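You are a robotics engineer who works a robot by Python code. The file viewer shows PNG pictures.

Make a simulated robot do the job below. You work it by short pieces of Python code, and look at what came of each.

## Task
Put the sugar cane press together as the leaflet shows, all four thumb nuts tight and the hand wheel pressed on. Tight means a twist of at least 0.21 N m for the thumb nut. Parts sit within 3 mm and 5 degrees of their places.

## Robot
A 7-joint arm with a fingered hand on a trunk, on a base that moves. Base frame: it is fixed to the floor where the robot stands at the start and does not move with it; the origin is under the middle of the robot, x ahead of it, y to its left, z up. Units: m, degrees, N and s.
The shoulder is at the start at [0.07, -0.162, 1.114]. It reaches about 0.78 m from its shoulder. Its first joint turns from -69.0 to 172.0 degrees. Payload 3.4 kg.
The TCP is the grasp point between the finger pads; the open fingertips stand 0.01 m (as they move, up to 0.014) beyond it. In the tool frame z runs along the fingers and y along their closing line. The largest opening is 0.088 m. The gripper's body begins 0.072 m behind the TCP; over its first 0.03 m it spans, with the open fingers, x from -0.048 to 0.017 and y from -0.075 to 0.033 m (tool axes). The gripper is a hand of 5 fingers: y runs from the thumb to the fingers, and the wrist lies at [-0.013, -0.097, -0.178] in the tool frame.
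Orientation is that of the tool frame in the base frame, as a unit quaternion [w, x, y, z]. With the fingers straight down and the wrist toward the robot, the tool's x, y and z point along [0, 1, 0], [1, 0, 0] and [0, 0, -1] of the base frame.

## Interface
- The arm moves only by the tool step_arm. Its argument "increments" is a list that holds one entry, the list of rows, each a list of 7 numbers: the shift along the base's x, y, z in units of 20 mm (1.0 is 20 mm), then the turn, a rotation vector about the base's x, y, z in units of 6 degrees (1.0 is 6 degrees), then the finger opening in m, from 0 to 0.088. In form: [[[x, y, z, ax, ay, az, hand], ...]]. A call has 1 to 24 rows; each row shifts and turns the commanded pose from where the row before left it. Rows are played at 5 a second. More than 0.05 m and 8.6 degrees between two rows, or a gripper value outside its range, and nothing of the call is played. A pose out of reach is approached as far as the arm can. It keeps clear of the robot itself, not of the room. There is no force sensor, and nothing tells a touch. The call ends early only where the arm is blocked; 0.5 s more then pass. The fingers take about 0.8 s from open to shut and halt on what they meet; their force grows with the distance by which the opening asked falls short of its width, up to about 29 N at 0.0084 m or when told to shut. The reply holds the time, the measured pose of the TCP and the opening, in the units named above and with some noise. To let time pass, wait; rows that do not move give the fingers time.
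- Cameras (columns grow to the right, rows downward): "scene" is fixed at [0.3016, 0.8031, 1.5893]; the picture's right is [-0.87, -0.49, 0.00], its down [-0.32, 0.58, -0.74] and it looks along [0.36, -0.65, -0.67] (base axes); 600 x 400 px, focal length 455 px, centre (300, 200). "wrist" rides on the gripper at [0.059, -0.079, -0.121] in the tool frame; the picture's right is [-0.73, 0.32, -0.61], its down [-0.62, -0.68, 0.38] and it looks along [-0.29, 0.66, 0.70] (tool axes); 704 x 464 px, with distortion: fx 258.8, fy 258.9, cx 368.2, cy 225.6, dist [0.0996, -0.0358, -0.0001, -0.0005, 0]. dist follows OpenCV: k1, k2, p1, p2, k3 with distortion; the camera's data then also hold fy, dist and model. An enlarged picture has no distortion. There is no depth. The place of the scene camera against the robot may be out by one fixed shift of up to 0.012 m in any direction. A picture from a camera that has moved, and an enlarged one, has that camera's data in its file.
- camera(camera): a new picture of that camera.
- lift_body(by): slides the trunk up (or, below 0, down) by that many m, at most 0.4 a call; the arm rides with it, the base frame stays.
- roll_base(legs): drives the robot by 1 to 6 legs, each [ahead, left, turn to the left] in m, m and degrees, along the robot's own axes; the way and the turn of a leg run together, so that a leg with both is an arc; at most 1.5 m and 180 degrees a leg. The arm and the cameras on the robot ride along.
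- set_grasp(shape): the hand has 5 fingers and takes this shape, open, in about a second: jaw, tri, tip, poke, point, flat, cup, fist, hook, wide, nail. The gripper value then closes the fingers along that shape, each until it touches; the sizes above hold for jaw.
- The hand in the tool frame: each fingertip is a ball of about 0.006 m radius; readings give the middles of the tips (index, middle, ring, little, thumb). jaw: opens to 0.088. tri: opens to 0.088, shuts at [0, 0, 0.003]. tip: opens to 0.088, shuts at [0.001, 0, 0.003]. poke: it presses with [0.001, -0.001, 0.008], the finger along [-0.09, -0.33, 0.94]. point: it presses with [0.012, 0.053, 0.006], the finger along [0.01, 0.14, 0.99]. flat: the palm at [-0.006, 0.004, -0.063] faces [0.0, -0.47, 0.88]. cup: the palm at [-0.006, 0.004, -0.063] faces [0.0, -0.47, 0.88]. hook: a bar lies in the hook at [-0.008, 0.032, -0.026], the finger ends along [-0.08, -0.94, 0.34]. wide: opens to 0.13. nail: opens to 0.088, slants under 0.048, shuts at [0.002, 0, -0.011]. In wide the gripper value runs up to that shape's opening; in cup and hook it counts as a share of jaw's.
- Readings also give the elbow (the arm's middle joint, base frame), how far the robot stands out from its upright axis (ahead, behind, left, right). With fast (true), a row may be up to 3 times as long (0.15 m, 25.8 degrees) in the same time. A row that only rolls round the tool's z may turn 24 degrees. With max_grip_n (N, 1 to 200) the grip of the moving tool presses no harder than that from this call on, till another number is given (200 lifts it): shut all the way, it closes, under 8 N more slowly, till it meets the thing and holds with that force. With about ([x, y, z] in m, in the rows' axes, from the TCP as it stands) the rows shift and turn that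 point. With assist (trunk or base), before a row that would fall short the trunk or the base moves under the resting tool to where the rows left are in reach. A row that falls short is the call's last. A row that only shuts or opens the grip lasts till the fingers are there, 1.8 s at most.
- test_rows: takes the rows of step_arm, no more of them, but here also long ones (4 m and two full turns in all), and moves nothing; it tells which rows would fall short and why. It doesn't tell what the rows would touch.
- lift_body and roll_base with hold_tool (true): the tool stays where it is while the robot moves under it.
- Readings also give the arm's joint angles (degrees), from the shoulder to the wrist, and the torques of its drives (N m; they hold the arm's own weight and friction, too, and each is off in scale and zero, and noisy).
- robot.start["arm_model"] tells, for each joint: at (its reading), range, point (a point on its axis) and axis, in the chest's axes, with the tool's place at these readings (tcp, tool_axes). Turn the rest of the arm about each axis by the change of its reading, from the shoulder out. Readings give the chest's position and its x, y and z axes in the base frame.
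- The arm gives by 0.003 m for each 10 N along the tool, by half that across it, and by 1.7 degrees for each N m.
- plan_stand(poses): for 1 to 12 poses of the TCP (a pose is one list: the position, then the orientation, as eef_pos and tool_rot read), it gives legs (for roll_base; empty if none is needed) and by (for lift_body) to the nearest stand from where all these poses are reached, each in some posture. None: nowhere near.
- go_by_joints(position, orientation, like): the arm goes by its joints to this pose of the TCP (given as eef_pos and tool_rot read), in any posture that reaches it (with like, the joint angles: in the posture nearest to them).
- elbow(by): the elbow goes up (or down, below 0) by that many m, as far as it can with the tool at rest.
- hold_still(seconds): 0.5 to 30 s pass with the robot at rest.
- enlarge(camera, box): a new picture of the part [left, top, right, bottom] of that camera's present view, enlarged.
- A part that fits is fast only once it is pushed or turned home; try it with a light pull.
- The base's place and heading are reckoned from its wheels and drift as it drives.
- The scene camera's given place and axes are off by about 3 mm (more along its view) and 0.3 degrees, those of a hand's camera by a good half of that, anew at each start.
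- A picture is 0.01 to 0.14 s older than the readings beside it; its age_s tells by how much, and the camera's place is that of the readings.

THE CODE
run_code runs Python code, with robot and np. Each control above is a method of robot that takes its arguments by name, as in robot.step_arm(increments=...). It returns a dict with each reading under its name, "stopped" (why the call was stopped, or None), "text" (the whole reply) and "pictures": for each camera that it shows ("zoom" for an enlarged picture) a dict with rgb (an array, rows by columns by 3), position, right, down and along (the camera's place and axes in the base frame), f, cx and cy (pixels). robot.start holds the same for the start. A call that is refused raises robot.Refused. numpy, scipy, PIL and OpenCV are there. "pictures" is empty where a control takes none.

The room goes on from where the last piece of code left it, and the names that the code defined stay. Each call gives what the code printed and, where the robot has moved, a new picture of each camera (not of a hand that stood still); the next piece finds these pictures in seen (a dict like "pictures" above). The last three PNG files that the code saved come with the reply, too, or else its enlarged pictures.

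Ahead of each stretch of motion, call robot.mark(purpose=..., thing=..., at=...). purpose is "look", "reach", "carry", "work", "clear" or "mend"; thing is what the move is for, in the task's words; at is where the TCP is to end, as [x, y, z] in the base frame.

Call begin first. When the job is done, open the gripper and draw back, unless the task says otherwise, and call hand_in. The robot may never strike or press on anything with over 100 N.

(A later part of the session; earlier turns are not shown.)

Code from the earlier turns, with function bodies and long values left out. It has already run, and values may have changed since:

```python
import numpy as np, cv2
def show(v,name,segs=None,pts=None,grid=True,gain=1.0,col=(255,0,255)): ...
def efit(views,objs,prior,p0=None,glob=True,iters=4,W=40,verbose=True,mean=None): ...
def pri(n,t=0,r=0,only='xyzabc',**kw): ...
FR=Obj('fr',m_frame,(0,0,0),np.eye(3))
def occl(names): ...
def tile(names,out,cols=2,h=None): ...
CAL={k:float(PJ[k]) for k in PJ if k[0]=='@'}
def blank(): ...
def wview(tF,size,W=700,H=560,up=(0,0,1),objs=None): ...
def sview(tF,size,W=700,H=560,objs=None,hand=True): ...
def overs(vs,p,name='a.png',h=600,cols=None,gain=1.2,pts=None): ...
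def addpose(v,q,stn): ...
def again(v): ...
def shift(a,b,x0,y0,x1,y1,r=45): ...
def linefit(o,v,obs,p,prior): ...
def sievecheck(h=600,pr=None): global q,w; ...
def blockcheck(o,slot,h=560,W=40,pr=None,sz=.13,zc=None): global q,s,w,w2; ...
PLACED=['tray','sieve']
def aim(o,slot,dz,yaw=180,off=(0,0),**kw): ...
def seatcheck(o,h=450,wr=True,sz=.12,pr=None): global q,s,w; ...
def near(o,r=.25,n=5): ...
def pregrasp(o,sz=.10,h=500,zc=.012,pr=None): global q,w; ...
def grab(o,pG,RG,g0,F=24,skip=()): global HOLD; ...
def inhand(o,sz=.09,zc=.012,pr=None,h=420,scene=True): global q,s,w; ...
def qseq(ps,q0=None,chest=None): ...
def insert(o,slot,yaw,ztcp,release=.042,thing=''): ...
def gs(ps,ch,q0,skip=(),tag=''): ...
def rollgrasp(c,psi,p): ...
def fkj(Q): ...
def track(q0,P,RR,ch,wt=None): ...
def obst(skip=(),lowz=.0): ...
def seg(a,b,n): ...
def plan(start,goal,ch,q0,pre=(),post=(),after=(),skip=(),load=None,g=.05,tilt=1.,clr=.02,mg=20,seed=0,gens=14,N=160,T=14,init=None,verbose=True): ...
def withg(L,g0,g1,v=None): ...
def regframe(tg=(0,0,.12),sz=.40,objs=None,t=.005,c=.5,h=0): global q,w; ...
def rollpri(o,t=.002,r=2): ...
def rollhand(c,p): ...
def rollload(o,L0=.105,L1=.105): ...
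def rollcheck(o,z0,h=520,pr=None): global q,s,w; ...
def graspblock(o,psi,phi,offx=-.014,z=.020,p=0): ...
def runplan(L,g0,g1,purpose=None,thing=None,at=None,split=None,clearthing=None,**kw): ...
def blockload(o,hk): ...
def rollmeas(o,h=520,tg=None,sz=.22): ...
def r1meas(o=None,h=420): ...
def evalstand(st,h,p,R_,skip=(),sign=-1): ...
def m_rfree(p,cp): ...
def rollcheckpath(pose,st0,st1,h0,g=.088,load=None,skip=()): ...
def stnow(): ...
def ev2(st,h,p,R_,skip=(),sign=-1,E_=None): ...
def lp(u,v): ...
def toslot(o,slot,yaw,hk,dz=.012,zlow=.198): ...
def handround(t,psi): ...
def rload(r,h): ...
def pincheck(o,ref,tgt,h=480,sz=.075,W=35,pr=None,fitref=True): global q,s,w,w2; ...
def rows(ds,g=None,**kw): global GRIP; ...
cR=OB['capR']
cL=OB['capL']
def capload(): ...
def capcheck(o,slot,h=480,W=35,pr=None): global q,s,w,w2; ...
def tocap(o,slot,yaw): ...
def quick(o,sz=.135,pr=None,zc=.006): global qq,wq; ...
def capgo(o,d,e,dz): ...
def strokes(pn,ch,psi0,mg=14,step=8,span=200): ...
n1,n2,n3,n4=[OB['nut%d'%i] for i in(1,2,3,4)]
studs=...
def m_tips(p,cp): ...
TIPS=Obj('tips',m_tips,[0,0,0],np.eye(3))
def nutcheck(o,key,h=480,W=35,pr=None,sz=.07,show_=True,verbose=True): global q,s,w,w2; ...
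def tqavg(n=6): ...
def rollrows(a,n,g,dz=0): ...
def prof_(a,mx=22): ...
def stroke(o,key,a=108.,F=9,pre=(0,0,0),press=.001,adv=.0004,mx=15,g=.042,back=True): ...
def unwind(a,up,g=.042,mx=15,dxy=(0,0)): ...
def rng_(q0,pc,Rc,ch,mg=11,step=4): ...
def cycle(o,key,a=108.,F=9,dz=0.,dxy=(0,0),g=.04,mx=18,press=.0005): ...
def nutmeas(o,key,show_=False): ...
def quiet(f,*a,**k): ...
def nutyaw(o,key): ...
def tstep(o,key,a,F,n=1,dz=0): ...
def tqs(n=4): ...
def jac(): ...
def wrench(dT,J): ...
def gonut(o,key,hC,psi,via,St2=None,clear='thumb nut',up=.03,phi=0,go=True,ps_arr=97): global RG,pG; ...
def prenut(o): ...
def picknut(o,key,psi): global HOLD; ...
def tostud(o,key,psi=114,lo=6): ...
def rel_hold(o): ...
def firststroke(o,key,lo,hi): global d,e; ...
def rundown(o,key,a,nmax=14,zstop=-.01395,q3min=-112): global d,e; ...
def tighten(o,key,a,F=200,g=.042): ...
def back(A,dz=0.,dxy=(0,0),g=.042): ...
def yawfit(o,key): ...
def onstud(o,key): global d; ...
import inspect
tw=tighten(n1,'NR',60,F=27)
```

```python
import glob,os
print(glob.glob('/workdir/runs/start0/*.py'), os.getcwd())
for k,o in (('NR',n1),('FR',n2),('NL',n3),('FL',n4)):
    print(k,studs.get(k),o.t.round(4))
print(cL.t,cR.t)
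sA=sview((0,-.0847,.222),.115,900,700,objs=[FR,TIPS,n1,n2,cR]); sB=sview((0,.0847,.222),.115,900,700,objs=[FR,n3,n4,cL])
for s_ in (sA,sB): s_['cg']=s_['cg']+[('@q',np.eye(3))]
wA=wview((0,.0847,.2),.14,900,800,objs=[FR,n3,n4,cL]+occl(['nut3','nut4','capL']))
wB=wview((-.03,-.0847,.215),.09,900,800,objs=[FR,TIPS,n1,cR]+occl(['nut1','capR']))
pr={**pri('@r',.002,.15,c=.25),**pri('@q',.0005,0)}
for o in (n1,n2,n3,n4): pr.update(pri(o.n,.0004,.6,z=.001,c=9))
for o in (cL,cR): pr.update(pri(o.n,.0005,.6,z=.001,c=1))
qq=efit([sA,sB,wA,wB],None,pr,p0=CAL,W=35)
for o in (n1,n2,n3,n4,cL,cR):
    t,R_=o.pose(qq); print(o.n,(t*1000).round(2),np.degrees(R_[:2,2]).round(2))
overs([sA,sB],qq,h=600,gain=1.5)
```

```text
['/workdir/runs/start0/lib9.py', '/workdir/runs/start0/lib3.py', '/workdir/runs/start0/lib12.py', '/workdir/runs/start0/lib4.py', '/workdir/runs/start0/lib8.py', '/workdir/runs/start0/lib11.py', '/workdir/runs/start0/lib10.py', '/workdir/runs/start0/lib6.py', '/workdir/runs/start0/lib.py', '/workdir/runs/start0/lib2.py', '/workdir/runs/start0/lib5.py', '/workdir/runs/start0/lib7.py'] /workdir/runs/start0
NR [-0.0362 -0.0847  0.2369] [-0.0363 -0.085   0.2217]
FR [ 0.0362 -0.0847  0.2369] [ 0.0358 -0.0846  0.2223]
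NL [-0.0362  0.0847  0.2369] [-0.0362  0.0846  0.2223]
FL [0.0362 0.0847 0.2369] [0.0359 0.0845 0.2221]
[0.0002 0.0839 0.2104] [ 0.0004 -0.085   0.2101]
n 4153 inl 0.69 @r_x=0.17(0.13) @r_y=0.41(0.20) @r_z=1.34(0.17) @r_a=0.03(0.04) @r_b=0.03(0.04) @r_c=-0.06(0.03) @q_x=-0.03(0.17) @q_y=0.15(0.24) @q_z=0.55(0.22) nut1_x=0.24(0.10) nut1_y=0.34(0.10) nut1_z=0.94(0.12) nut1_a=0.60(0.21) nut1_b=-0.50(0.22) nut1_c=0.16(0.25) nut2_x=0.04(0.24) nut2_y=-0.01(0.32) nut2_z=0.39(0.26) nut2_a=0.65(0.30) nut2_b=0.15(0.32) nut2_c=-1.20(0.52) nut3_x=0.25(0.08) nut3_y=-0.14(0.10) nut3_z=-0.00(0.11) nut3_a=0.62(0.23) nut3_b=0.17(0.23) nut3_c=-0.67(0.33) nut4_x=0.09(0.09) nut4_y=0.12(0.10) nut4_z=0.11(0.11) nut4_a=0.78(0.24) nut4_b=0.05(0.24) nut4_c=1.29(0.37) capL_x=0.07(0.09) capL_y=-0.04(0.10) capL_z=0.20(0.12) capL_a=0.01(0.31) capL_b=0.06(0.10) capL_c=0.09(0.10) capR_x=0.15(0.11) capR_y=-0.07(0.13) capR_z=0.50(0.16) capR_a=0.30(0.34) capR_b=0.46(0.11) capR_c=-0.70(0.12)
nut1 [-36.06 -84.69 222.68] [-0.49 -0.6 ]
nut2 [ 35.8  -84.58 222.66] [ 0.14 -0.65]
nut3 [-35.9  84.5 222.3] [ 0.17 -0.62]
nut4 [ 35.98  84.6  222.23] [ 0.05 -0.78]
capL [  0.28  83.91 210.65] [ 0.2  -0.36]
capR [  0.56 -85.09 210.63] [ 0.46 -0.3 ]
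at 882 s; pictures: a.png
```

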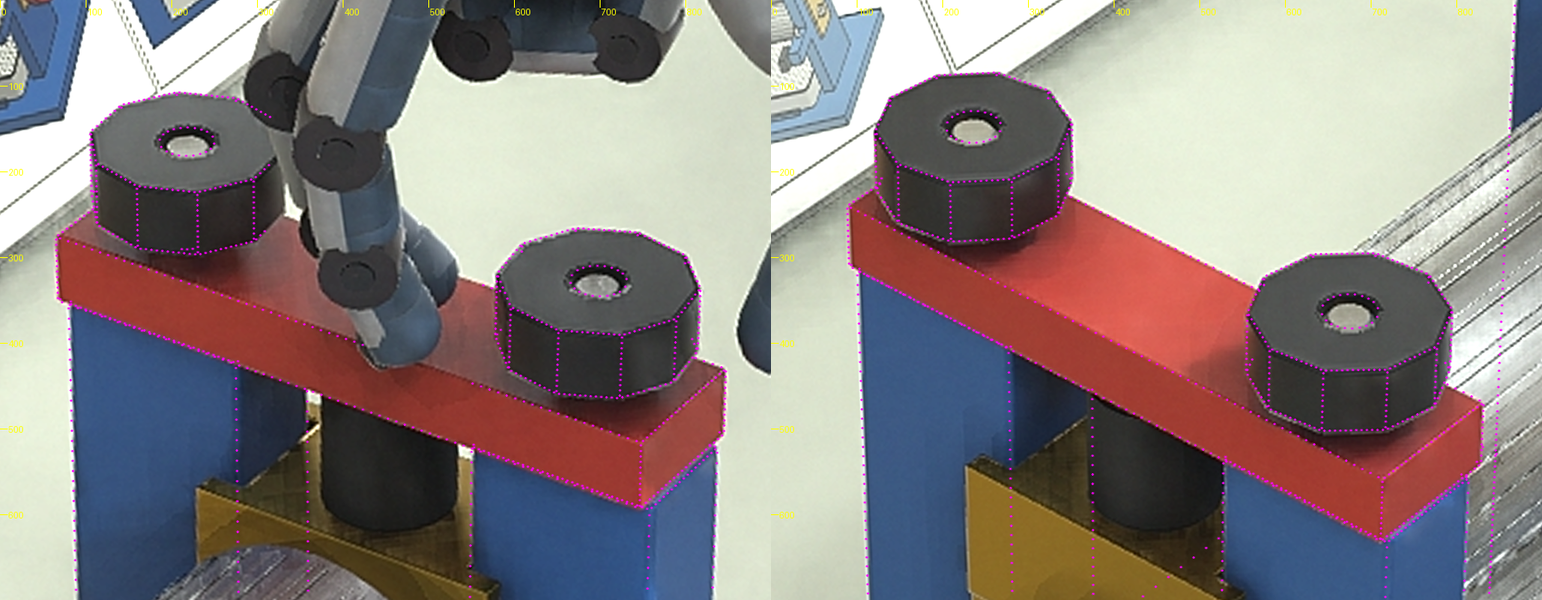

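```python
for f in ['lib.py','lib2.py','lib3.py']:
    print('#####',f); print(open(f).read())
blank()
```

```text
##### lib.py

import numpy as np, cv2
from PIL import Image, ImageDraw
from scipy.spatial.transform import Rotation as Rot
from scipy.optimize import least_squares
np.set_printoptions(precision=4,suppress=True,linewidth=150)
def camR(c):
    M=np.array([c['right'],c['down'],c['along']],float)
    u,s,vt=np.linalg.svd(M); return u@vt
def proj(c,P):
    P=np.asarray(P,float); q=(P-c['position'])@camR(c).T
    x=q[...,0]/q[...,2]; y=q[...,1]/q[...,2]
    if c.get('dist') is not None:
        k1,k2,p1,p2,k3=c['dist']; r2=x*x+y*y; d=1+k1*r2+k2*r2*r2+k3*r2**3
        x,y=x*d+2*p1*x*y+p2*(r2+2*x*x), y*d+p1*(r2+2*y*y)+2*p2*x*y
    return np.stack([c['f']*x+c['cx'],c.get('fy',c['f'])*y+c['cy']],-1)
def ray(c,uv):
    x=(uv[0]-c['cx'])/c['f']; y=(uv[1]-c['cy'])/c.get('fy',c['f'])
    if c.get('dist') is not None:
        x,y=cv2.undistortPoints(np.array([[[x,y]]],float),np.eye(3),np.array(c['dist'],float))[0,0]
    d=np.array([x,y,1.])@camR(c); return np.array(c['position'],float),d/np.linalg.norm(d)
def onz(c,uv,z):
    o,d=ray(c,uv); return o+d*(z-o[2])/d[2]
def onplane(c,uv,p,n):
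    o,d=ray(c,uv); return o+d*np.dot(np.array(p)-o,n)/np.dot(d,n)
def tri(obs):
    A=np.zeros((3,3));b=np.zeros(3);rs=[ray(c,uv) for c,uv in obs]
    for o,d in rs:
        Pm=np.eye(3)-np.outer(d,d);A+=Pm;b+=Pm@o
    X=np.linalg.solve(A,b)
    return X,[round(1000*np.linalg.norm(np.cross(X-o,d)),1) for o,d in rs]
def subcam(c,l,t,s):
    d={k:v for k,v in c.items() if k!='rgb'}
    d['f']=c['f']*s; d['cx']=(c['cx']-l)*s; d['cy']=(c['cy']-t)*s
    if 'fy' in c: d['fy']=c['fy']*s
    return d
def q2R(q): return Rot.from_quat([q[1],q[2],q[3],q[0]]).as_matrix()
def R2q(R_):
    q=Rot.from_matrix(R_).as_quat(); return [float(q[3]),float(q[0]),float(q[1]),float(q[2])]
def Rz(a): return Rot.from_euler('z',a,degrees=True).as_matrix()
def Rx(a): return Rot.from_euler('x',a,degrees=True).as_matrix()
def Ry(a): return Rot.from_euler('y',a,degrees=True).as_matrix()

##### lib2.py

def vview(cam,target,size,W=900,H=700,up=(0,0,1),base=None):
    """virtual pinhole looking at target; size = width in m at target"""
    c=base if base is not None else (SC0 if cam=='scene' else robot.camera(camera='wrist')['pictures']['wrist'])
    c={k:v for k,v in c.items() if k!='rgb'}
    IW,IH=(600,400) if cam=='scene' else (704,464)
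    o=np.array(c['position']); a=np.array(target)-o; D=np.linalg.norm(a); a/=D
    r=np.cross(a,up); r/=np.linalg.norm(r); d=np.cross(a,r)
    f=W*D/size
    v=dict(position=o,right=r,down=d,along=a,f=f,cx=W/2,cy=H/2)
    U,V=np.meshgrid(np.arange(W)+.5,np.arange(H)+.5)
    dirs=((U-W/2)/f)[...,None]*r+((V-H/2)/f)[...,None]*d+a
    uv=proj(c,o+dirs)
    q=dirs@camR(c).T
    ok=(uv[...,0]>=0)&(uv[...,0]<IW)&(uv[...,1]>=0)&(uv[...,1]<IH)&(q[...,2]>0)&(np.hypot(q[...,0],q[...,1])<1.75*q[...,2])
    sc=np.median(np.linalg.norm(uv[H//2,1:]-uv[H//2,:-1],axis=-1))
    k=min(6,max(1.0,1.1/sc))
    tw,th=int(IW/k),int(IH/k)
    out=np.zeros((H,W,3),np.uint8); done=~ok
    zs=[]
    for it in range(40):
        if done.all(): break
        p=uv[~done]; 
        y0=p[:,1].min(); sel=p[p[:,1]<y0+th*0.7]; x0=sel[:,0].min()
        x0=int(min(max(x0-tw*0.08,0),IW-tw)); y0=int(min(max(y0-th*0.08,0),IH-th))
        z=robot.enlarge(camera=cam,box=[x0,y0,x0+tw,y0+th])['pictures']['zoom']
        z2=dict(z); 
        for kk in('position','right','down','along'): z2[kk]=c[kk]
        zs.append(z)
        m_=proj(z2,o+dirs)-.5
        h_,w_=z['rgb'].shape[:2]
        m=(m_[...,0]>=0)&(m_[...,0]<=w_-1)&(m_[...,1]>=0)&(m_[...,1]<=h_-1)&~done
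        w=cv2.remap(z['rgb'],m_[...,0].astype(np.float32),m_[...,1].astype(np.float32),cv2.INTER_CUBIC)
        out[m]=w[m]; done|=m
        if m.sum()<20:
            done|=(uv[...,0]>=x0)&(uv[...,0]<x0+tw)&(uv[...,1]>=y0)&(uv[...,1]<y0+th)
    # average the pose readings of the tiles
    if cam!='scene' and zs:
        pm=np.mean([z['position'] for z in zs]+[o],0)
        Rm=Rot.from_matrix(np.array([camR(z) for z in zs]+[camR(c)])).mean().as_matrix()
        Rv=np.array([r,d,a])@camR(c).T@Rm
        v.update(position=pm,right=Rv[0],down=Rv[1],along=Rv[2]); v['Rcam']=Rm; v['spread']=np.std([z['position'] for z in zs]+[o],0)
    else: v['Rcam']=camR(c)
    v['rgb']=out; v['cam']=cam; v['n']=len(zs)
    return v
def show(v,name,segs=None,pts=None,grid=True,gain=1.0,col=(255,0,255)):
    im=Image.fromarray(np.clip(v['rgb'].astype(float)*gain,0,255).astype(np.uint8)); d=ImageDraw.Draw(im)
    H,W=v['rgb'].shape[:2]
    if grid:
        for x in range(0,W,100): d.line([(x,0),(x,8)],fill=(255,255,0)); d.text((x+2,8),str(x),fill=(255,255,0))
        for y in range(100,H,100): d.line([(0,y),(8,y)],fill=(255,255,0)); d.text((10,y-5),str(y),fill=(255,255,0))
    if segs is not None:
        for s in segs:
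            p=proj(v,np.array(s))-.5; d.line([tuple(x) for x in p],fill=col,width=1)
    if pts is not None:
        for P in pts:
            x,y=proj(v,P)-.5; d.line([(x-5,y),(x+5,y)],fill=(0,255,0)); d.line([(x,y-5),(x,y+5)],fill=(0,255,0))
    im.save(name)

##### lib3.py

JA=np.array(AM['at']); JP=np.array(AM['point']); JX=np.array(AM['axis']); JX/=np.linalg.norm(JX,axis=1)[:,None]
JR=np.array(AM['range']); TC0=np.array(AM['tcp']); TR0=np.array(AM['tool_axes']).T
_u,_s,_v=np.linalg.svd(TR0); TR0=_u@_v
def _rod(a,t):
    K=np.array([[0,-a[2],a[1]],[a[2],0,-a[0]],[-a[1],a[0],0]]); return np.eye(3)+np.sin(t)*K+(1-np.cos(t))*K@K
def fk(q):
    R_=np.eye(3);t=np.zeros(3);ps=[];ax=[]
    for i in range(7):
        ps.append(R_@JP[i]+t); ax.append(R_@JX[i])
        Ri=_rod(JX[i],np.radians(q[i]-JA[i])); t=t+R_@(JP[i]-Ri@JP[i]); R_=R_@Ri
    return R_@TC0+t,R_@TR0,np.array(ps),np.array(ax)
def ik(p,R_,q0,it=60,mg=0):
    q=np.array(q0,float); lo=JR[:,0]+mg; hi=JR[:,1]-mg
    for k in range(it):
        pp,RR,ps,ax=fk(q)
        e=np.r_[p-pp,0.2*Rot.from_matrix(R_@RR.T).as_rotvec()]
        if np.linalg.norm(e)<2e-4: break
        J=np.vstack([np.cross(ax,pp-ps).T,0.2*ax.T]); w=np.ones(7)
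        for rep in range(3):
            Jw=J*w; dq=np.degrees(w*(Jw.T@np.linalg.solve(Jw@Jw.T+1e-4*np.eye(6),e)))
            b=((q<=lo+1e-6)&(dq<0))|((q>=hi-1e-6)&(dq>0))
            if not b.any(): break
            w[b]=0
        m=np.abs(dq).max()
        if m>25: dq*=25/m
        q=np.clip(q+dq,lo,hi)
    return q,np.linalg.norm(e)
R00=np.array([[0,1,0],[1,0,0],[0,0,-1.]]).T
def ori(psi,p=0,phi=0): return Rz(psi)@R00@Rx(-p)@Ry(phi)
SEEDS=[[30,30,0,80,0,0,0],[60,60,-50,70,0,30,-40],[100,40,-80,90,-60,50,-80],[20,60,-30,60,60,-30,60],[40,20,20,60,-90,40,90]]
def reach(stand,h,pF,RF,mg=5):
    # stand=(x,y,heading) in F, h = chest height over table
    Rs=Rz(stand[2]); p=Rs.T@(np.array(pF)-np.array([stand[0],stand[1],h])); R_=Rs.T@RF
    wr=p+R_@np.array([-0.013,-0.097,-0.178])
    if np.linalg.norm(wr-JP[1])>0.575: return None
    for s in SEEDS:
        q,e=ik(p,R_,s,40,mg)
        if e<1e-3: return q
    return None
at 882 s; pictures: z.png
```

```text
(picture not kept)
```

```python
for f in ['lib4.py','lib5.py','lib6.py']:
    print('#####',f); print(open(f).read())
blank()
```

```text
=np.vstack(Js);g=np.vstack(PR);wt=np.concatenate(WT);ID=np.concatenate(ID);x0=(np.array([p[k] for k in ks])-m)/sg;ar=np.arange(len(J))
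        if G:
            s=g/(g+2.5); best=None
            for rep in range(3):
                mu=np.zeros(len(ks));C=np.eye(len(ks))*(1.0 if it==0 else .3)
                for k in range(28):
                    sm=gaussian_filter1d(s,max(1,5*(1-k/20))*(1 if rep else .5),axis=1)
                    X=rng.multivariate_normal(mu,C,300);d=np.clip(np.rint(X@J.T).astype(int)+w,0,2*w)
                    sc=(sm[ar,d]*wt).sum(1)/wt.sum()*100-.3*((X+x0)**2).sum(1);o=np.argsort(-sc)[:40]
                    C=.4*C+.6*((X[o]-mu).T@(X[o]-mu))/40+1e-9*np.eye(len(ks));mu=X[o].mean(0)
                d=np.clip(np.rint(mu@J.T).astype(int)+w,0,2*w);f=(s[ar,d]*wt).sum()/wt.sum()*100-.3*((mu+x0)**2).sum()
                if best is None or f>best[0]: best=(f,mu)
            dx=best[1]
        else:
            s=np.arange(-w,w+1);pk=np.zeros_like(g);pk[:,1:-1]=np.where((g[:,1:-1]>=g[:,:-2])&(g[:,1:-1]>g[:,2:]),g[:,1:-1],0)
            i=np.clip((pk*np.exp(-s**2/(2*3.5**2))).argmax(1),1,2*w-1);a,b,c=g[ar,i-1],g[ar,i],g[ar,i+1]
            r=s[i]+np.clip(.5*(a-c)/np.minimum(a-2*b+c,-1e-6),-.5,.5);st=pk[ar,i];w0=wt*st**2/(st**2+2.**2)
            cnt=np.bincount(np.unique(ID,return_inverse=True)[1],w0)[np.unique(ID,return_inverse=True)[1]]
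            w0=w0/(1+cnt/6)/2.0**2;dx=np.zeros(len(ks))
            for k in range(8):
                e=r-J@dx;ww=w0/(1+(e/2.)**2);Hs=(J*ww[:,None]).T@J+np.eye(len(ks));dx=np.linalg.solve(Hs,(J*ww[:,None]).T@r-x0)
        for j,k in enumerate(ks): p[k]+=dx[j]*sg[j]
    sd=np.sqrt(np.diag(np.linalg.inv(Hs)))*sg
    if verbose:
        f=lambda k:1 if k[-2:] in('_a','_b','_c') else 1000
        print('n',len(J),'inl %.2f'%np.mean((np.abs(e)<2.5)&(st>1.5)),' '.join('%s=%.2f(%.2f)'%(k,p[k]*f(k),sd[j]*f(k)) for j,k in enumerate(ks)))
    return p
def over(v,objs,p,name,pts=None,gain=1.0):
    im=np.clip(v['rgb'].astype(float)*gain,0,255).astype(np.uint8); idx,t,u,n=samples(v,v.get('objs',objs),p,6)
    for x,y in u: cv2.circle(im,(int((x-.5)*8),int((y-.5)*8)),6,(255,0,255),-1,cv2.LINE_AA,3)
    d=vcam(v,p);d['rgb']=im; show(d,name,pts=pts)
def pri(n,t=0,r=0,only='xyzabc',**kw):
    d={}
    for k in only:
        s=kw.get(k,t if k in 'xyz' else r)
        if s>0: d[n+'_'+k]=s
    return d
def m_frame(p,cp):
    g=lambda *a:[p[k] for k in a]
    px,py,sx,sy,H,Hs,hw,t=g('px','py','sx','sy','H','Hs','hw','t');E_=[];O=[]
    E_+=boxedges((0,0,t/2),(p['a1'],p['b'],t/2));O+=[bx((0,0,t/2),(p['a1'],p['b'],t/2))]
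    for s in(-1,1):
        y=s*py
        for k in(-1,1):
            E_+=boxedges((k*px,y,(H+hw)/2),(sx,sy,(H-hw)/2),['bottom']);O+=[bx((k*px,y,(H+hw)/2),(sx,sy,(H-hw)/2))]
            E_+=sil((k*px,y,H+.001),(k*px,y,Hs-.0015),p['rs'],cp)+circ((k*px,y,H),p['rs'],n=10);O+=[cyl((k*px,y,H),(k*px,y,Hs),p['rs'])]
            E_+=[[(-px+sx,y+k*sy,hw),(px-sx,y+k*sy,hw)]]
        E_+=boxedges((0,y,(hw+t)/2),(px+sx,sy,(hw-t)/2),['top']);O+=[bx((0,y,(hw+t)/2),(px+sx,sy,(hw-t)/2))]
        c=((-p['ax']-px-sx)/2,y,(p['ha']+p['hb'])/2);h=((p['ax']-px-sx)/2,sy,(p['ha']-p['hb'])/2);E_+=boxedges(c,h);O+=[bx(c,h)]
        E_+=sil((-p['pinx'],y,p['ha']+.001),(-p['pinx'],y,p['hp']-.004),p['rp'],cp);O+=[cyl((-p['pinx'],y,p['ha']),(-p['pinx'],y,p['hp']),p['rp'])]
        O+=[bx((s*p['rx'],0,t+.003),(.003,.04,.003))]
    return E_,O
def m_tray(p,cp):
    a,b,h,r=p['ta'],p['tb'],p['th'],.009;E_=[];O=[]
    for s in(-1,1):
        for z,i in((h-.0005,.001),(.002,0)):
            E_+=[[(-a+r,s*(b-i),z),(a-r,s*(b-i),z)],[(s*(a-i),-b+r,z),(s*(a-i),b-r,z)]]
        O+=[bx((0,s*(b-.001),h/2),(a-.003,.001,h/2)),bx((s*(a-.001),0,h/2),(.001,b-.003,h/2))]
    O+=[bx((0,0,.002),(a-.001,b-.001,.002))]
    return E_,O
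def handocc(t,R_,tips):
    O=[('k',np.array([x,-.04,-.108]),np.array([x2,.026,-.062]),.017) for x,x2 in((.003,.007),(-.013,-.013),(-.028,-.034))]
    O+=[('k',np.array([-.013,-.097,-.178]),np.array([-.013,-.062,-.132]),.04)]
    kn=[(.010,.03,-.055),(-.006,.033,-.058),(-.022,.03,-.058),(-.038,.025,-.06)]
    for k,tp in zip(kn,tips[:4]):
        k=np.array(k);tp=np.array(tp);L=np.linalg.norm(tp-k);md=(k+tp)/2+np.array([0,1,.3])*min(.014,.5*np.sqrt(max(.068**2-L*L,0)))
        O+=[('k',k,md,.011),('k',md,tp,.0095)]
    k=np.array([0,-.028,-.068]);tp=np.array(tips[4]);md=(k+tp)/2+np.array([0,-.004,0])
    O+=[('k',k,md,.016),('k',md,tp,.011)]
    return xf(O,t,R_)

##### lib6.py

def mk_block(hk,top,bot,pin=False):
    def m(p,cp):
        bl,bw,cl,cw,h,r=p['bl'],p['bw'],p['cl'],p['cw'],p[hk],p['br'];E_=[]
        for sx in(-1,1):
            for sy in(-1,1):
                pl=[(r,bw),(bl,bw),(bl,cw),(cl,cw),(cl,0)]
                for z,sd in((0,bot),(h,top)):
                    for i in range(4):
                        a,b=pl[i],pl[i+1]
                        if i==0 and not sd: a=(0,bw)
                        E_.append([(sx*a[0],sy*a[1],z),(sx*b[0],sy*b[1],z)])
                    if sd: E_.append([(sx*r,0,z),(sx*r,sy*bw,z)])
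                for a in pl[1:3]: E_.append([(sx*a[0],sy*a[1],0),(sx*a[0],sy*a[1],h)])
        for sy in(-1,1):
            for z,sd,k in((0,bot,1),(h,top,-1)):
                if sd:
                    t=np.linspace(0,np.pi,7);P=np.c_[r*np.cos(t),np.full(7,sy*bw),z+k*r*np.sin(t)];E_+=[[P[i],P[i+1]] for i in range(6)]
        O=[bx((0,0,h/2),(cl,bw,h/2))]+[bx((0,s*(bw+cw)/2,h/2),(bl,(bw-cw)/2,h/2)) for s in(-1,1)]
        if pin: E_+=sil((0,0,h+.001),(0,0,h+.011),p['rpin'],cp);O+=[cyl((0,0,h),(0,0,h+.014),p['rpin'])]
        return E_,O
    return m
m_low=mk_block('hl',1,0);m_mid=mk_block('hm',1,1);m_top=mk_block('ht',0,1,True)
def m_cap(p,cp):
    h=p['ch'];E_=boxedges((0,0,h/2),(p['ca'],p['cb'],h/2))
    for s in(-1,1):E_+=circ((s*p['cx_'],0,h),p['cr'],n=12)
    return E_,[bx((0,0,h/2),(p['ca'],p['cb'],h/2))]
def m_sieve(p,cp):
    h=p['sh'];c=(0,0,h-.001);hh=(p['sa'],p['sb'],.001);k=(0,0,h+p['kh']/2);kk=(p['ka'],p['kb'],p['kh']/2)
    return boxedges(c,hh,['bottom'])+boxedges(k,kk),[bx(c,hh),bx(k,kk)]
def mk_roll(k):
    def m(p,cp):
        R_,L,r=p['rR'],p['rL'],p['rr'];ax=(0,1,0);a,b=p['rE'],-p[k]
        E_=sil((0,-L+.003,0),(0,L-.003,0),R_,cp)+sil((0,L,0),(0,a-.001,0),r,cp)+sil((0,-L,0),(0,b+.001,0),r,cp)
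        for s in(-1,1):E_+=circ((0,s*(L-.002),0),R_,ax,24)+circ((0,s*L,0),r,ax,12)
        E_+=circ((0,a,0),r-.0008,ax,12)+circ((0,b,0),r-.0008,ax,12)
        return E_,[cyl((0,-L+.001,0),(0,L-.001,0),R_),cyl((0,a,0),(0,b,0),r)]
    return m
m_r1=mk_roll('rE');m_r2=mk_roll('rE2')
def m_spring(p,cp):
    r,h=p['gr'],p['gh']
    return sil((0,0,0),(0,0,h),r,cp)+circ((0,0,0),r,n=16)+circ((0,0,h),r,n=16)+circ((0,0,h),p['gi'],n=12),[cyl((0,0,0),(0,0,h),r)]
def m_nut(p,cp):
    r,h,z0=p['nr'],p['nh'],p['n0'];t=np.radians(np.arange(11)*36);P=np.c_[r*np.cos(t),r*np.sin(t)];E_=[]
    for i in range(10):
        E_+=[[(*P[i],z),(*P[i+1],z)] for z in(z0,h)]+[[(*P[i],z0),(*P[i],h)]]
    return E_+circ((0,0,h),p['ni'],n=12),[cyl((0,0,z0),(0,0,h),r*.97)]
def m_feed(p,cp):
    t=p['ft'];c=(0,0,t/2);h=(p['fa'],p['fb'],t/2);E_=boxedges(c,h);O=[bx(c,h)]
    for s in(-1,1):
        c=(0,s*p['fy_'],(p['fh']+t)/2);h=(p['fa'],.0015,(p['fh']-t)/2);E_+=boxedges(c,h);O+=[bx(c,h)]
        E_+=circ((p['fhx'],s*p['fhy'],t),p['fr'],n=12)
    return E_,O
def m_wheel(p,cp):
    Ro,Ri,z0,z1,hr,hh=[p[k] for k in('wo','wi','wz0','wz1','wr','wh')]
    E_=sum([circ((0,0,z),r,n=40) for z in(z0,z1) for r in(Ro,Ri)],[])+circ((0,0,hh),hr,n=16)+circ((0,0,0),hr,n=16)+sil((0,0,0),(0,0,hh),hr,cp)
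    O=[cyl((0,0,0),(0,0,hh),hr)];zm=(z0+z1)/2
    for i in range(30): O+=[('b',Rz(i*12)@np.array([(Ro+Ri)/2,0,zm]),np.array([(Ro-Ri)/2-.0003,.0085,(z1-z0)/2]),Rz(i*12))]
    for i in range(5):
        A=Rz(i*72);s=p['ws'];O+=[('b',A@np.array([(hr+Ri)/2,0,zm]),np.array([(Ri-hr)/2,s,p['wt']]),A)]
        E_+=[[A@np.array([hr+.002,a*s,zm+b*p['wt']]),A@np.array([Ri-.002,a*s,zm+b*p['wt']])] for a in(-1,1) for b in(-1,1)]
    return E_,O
at 882 s; pictures: z.png
```

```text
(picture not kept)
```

```python
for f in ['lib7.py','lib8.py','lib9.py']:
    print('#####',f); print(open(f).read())
blank()
```

```text
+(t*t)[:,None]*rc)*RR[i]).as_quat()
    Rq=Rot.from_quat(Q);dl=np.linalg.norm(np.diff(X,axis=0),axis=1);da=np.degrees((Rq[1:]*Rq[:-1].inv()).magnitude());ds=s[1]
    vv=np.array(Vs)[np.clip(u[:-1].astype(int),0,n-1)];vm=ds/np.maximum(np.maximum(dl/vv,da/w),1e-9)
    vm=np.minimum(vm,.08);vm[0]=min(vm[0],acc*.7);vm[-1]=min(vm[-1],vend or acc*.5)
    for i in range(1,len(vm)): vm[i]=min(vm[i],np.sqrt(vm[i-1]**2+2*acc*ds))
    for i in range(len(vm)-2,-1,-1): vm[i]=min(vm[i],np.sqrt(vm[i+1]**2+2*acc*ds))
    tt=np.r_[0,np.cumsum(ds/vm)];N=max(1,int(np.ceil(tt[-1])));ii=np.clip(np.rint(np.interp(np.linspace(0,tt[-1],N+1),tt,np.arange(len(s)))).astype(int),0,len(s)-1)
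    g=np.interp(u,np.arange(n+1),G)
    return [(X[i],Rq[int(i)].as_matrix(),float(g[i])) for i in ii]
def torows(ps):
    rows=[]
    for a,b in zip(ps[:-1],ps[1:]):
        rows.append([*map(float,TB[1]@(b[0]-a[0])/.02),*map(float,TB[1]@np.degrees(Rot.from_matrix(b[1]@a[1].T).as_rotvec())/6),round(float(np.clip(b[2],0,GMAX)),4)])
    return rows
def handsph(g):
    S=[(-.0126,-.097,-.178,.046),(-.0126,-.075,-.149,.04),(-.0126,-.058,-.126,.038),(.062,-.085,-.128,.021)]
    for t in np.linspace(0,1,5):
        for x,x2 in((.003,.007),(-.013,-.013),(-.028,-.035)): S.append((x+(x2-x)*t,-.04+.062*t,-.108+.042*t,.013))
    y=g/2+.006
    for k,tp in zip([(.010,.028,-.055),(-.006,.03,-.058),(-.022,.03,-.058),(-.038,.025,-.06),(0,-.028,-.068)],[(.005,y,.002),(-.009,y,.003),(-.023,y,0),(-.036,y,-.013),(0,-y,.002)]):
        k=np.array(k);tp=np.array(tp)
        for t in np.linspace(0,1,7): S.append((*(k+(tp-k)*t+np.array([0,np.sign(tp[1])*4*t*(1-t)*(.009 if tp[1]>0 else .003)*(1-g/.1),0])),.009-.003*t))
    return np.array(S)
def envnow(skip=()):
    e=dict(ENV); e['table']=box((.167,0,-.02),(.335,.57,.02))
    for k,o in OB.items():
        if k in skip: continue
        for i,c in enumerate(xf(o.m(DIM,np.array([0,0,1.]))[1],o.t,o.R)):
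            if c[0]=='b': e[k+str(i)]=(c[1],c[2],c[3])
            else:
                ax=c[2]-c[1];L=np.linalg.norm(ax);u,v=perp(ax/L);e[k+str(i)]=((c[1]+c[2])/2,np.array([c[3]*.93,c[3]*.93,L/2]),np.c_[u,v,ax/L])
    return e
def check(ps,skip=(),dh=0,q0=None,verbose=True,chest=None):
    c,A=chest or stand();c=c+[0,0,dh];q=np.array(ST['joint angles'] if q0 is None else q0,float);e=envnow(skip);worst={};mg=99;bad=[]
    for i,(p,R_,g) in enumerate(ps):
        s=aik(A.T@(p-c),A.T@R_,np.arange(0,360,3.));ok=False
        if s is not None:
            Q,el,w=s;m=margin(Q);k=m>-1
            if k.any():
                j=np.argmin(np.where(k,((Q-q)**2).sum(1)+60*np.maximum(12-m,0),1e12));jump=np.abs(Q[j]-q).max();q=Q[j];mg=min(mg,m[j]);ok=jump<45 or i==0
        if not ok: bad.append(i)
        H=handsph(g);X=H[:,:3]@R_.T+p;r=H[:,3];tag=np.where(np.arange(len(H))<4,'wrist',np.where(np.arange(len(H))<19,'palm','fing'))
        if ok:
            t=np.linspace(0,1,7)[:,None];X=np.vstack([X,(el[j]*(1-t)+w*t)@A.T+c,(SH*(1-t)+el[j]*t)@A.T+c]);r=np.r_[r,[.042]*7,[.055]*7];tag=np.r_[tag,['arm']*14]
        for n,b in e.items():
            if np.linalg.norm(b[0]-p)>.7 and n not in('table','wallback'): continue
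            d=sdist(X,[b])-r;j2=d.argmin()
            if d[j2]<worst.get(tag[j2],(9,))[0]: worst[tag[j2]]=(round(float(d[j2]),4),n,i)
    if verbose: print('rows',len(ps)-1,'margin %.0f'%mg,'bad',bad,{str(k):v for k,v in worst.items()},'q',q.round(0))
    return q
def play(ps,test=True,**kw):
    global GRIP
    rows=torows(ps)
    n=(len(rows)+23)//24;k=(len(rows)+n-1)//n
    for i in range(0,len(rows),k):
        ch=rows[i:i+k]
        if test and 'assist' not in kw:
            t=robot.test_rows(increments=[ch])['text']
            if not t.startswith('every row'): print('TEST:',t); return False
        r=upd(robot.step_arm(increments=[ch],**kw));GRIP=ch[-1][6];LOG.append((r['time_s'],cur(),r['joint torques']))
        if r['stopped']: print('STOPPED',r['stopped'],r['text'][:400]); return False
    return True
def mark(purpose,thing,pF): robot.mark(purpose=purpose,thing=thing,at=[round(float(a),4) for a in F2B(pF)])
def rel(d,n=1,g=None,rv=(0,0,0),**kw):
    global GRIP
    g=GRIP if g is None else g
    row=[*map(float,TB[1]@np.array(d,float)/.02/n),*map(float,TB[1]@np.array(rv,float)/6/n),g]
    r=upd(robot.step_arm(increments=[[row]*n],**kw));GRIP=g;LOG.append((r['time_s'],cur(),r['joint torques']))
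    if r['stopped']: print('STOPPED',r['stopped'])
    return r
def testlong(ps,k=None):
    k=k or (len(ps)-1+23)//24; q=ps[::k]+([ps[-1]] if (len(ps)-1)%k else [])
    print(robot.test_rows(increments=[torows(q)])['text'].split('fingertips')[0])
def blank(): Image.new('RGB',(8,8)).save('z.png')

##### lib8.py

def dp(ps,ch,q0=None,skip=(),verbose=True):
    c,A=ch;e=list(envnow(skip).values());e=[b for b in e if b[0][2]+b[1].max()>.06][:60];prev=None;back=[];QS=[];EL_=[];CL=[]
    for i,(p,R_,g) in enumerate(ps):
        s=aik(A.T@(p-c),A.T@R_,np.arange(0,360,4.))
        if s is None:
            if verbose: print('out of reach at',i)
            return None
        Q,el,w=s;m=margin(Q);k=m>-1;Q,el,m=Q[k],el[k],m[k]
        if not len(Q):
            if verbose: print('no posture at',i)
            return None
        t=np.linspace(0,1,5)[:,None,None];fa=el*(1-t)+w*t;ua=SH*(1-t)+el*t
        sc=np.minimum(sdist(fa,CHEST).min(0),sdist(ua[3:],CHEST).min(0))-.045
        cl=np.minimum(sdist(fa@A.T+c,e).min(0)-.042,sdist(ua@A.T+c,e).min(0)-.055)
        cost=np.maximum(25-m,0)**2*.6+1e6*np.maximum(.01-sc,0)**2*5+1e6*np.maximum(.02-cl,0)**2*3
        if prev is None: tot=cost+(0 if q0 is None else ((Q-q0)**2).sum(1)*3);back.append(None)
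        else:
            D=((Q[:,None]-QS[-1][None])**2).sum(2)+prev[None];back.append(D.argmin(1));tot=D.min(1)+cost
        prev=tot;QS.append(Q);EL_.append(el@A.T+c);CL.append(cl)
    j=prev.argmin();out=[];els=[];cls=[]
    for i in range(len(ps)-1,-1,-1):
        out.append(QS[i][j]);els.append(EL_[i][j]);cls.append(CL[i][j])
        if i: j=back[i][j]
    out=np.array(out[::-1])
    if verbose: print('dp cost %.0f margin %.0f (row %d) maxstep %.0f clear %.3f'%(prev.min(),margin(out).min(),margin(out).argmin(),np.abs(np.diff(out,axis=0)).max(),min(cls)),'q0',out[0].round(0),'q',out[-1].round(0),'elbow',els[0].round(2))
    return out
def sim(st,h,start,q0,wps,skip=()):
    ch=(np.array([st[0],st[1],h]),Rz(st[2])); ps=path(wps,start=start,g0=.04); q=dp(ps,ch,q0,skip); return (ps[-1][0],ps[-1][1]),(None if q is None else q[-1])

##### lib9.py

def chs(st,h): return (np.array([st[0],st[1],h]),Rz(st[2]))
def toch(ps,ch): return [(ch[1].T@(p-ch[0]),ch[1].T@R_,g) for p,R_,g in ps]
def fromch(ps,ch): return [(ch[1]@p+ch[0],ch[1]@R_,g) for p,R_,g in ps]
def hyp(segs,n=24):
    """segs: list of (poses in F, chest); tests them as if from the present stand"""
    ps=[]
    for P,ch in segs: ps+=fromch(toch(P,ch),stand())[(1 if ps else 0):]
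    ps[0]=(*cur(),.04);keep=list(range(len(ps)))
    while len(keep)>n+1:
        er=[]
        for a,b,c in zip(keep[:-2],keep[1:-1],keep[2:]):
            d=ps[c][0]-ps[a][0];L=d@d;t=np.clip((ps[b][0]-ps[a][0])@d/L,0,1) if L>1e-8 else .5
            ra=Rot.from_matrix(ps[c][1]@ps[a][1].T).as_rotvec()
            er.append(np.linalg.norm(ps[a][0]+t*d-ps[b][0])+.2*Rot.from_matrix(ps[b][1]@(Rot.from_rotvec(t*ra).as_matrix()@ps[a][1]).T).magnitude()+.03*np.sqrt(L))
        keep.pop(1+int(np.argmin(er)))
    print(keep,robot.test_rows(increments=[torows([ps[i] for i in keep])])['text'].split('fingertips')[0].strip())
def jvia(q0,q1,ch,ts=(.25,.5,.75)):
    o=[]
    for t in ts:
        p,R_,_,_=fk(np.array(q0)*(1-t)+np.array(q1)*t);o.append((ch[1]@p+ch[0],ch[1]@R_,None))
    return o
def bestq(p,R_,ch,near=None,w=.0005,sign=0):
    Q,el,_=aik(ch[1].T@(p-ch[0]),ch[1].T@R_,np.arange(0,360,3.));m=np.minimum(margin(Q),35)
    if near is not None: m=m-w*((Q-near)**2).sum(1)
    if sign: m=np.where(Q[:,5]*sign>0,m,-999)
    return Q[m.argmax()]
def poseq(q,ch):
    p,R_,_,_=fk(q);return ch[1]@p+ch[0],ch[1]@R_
at 882 s; pictures: z.png
```

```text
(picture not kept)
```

```python
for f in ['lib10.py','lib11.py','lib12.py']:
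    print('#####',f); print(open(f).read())
blank()
```

```text
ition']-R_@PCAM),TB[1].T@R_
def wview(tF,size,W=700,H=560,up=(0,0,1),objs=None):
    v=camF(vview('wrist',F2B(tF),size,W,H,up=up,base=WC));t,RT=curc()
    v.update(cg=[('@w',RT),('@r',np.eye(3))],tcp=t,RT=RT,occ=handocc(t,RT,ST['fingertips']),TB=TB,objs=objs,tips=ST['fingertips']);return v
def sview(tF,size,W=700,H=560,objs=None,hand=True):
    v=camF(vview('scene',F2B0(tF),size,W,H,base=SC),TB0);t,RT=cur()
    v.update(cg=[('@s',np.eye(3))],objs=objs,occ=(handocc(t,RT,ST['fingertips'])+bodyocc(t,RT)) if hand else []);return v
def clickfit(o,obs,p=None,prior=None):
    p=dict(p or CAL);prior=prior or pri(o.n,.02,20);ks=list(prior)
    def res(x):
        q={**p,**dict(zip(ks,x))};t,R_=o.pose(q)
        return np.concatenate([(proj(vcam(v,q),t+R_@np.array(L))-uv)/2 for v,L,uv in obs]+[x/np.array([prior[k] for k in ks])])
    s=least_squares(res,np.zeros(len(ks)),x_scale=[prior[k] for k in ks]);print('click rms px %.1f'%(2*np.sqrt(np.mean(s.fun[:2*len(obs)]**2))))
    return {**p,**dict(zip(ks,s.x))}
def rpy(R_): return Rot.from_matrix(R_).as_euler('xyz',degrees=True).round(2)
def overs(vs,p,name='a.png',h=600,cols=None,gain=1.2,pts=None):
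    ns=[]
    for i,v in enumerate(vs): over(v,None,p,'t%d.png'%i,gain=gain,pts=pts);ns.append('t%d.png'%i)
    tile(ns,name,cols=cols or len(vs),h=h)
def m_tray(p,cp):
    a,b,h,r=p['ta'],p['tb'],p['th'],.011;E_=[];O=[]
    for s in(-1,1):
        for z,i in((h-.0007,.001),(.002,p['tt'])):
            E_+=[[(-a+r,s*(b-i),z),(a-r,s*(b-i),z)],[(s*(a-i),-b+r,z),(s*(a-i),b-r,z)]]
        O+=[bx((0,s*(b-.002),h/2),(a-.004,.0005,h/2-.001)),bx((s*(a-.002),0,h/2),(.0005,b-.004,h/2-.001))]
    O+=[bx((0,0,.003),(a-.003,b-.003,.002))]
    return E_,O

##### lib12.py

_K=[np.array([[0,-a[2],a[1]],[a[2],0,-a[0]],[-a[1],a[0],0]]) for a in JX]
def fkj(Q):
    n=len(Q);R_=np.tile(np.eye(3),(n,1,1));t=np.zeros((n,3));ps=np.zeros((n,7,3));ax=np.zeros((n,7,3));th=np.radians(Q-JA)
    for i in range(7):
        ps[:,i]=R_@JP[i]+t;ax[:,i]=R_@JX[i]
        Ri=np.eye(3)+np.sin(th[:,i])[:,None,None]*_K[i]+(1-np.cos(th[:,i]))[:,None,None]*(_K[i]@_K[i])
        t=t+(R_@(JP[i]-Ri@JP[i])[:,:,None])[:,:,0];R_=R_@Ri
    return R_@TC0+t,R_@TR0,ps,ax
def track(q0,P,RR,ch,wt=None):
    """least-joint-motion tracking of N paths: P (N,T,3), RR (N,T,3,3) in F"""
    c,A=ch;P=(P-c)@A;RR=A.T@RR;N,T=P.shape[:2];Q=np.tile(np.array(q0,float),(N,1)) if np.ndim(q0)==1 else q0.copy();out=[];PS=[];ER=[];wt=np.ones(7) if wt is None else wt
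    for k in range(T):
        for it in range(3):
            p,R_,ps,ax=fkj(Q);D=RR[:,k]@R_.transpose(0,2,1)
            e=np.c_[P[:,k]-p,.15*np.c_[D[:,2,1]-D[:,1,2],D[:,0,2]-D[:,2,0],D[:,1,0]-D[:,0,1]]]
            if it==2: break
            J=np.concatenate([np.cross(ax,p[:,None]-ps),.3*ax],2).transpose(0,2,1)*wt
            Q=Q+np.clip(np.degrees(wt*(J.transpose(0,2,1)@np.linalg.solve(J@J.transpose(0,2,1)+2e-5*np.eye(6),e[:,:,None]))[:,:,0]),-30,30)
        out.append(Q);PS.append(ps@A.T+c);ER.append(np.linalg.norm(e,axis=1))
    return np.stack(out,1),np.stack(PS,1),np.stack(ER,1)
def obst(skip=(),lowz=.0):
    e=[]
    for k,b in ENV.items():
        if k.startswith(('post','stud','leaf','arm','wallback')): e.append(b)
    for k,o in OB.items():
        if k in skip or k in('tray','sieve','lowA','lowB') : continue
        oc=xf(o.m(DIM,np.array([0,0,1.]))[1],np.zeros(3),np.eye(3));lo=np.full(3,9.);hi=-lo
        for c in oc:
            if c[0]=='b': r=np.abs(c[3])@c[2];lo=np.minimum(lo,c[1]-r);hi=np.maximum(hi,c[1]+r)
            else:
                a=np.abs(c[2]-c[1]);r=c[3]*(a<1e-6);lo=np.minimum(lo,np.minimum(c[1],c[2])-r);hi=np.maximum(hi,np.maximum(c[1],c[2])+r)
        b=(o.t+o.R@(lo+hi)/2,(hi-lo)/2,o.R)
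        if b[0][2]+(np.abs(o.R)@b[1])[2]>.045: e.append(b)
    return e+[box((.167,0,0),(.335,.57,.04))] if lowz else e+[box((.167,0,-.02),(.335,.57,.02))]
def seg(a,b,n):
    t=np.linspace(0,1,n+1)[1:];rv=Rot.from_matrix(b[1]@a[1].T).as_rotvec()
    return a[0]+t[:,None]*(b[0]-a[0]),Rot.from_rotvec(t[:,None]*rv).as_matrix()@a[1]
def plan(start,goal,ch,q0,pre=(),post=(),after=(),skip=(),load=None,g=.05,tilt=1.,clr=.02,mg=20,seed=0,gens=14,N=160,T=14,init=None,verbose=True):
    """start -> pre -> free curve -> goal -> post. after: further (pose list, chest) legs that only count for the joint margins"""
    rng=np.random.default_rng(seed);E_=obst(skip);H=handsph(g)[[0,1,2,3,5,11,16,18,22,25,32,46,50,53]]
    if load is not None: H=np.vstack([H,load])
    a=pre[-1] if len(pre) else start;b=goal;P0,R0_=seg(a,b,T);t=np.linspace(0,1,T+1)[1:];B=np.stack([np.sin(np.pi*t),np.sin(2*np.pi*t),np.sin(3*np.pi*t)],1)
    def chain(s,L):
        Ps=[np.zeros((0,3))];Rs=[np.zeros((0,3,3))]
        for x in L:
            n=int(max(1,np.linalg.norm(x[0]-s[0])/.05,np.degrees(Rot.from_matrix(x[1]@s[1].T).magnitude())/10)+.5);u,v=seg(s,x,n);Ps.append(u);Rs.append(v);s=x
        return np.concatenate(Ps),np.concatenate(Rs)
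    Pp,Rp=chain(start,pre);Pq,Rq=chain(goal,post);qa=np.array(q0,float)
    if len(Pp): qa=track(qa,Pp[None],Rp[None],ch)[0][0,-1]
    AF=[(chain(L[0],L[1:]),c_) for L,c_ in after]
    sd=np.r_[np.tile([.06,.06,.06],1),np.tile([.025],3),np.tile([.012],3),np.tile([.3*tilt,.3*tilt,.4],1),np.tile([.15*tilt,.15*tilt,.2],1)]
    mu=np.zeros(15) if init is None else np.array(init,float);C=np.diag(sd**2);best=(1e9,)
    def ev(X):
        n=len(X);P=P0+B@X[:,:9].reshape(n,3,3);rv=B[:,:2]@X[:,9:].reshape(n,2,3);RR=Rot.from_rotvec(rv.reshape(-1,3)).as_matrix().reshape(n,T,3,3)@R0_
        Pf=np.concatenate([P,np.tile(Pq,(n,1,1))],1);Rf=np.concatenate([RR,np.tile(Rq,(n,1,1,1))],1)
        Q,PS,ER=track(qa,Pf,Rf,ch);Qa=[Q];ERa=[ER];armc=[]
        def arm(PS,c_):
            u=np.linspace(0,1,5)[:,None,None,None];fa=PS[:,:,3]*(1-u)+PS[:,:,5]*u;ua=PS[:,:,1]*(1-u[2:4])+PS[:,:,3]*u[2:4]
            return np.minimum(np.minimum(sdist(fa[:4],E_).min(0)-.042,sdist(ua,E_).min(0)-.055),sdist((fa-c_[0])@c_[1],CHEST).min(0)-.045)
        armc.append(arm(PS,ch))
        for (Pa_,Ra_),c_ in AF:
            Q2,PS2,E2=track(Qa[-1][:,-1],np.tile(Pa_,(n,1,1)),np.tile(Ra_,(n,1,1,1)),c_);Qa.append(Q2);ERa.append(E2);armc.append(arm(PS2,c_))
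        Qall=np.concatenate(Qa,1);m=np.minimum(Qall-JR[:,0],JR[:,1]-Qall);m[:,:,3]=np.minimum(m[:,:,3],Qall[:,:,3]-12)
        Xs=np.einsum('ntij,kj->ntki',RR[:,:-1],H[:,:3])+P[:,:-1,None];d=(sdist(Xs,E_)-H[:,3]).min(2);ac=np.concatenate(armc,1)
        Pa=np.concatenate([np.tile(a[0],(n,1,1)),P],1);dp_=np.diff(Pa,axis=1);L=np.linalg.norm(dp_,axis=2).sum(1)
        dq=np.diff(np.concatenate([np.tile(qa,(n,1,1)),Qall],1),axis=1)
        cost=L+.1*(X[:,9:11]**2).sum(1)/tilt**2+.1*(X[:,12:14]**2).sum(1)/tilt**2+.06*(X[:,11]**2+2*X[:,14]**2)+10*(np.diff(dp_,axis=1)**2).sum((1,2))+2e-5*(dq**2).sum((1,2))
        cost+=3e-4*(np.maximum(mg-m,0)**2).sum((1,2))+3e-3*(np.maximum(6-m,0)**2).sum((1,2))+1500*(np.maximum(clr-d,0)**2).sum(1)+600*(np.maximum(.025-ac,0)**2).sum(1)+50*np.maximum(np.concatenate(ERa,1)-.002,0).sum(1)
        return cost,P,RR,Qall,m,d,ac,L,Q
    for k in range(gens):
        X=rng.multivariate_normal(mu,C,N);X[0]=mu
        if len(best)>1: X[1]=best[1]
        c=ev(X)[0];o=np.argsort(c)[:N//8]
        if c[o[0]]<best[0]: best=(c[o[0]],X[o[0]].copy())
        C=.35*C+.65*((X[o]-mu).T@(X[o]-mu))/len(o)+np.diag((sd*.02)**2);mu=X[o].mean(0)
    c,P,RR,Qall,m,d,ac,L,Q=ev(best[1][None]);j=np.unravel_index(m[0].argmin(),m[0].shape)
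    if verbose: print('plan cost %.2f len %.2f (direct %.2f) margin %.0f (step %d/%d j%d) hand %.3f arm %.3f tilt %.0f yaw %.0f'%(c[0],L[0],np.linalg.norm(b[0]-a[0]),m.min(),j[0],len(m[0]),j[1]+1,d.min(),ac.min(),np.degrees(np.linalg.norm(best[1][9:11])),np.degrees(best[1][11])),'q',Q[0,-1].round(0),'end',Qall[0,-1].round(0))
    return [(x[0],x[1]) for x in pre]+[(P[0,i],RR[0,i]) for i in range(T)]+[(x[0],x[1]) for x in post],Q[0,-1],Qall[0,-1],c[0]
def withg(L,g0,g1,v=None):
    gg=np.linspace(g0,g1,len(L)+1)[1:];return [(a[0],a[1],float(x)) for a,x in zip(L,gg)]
at 882 s; pictures: z.png
```

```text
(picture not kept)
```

```python
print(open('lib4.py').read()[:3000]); print('####'); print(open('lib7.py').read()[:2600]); blank()
```

```text
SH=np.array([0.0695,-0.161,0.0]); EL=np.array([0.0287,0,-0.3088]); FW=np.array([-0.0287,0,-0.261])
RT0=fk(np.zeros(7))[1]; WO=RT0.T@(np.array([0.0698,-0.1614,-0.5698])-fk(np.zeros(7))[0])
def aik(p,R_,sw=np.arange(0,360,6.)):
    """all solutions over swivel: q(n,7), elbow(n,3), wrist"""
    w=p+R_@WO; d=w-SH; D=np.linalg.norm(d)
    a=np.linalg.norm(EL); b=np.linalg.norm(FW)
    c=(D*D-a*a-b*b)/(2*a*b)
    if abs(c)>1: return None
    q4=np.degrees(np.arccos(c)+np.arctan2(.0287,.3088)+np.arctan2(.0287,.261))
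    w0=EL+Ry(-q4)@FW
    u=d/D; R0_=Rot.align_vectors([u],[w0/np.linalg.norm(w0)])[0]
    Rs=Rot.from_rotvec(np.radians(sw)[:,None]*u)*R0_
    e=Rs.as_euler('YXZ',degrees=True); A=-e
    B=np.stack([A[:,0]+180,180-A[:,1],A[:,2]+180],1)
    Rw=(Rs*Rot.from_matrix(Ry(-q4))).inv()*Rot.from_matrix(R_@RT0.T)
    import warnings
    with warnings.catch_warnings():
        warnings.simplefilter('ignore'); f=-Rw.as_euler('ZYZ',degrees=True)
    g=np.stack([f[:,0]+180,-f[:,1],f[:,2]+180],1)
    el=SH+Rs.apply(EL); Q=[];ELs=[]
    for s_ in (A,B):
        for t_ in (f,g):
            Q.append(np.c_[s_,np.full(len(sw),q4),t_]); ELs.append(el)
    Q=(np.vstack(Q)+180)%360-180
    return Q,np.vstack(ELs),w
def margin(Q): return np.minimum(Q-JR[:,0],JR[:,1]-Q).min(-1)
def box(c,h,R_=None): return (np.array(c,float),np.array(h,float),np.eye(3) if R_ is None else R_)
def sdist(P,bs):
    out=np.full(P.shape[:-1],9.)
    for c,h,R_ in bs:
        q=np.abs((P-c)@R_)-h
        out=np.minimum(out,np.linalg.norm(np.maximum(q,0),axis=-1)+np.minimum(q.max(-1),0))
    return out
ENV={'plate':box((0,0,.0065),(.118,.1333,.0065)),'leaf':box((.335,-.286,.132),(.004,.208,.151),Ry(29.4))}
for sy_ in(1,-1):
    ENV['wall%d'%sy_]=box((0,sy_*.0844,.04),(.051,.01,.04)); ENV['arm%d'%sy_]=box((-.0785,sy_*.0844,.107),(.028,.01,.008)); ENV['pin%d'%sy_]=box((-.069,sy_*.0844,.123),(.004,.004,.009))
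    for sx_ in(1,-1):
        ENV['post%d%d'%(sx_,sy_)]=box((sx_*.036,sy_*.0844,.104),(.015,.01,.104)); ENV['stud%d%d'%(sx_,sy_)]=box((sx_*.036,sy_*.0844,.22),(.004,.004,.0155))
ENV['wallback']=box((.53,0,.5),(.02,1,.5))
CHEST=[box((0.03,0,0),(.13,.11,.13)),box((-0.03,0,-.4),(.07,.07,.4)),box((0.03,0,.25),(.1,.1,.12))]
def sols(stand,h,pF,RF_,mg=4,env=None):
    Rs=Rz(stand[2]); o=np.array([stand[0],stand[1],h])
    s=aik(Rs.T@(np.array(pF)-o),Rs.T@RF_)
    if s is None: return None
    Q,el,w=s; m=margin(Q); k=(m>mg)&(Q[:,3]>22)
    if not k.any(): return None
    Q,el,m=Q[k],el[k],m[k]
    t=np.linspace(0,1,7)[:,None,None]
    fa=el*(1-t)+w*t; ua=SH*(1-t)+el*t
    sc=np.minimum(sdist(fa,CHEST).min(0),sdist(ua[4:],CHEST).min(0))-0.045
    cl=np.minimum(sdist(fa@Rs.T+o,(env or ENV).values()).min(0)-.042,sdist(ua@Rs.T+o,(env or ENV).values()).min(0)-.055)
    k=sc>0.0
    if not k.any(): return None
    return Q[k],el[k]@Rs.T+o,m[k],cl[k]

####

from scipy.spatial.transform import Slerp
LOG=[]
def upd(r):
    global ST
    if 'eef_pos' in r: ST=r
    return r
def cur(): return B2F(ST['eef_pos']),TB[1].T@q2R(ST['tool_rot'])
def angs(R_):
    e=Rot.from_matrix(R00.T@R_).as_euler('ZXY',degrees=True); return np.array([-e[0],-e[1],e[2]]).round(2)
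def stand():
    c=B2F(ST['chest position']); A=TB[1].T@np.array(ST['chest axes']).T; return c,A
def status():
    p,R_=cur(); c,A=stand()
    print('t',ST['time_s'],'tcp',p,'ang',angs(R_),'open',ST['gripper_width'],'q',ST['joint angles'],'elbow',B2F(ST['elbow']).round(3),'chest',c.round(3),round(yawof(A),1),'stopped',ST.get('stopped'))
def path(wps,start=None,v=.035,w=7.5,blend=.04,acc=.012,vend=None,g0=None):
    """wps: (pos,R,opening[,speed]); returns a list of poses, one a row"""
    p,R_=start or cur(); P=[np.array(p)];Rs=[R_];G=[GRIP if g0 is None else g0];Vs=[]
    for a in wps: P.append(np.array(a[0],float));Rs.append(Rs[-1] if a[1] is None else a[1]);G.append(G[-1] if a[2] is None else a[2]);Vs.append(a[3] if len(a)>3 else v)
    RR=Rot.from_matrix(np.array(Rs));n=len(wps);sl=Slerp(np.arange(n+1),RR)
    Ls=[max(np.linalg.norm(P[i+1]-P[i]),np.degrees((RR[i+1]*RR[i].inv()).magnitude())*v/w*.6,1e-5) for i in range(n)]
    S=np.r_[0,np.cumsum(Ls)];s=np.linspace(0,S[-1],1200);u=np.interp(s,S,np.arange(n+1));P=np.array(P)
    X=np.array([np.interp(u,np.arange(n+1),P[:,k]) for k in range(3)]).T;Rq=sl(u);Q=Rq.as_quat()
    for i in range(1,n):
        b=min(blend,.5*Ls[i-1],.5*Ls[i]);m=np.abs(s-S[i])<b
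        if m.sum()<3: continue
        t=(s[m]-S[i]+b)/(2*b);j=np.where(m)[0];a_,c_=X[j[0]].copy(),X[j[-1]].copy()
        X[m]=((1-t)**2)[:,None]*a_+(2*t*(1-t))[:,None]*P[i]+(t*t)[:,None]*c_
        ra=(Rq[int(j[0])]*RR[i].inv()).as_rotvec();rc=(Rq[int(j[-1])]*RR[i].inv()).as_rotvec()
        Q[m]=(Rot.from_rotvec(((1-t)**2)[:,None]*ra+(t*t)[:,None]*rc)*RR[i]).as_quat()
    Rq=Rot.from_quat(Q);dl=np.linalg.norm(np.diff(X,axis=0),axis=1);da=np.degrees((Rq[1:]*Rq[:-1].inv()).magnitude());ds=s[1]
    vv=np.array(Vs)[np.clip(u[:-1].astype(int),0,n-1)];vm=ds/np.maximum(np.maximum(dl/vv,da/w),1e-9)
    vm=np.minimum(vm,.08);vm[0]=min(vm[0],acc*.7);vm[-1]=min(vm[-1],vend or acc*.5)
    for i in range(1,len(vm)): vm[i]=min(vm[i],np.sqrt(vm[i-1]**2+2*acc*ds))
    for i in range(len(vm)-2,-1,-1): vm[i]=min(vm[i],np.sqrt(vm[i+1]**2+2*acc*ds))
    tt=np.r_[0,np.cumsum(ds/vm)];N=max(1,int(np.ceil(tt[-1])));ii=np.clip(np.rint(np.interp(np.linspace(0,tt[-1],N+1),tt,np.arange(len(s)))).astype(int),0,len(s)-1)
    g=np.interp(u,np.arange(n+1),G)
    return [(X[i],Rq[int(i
at 882 s; pictures: z.png
```

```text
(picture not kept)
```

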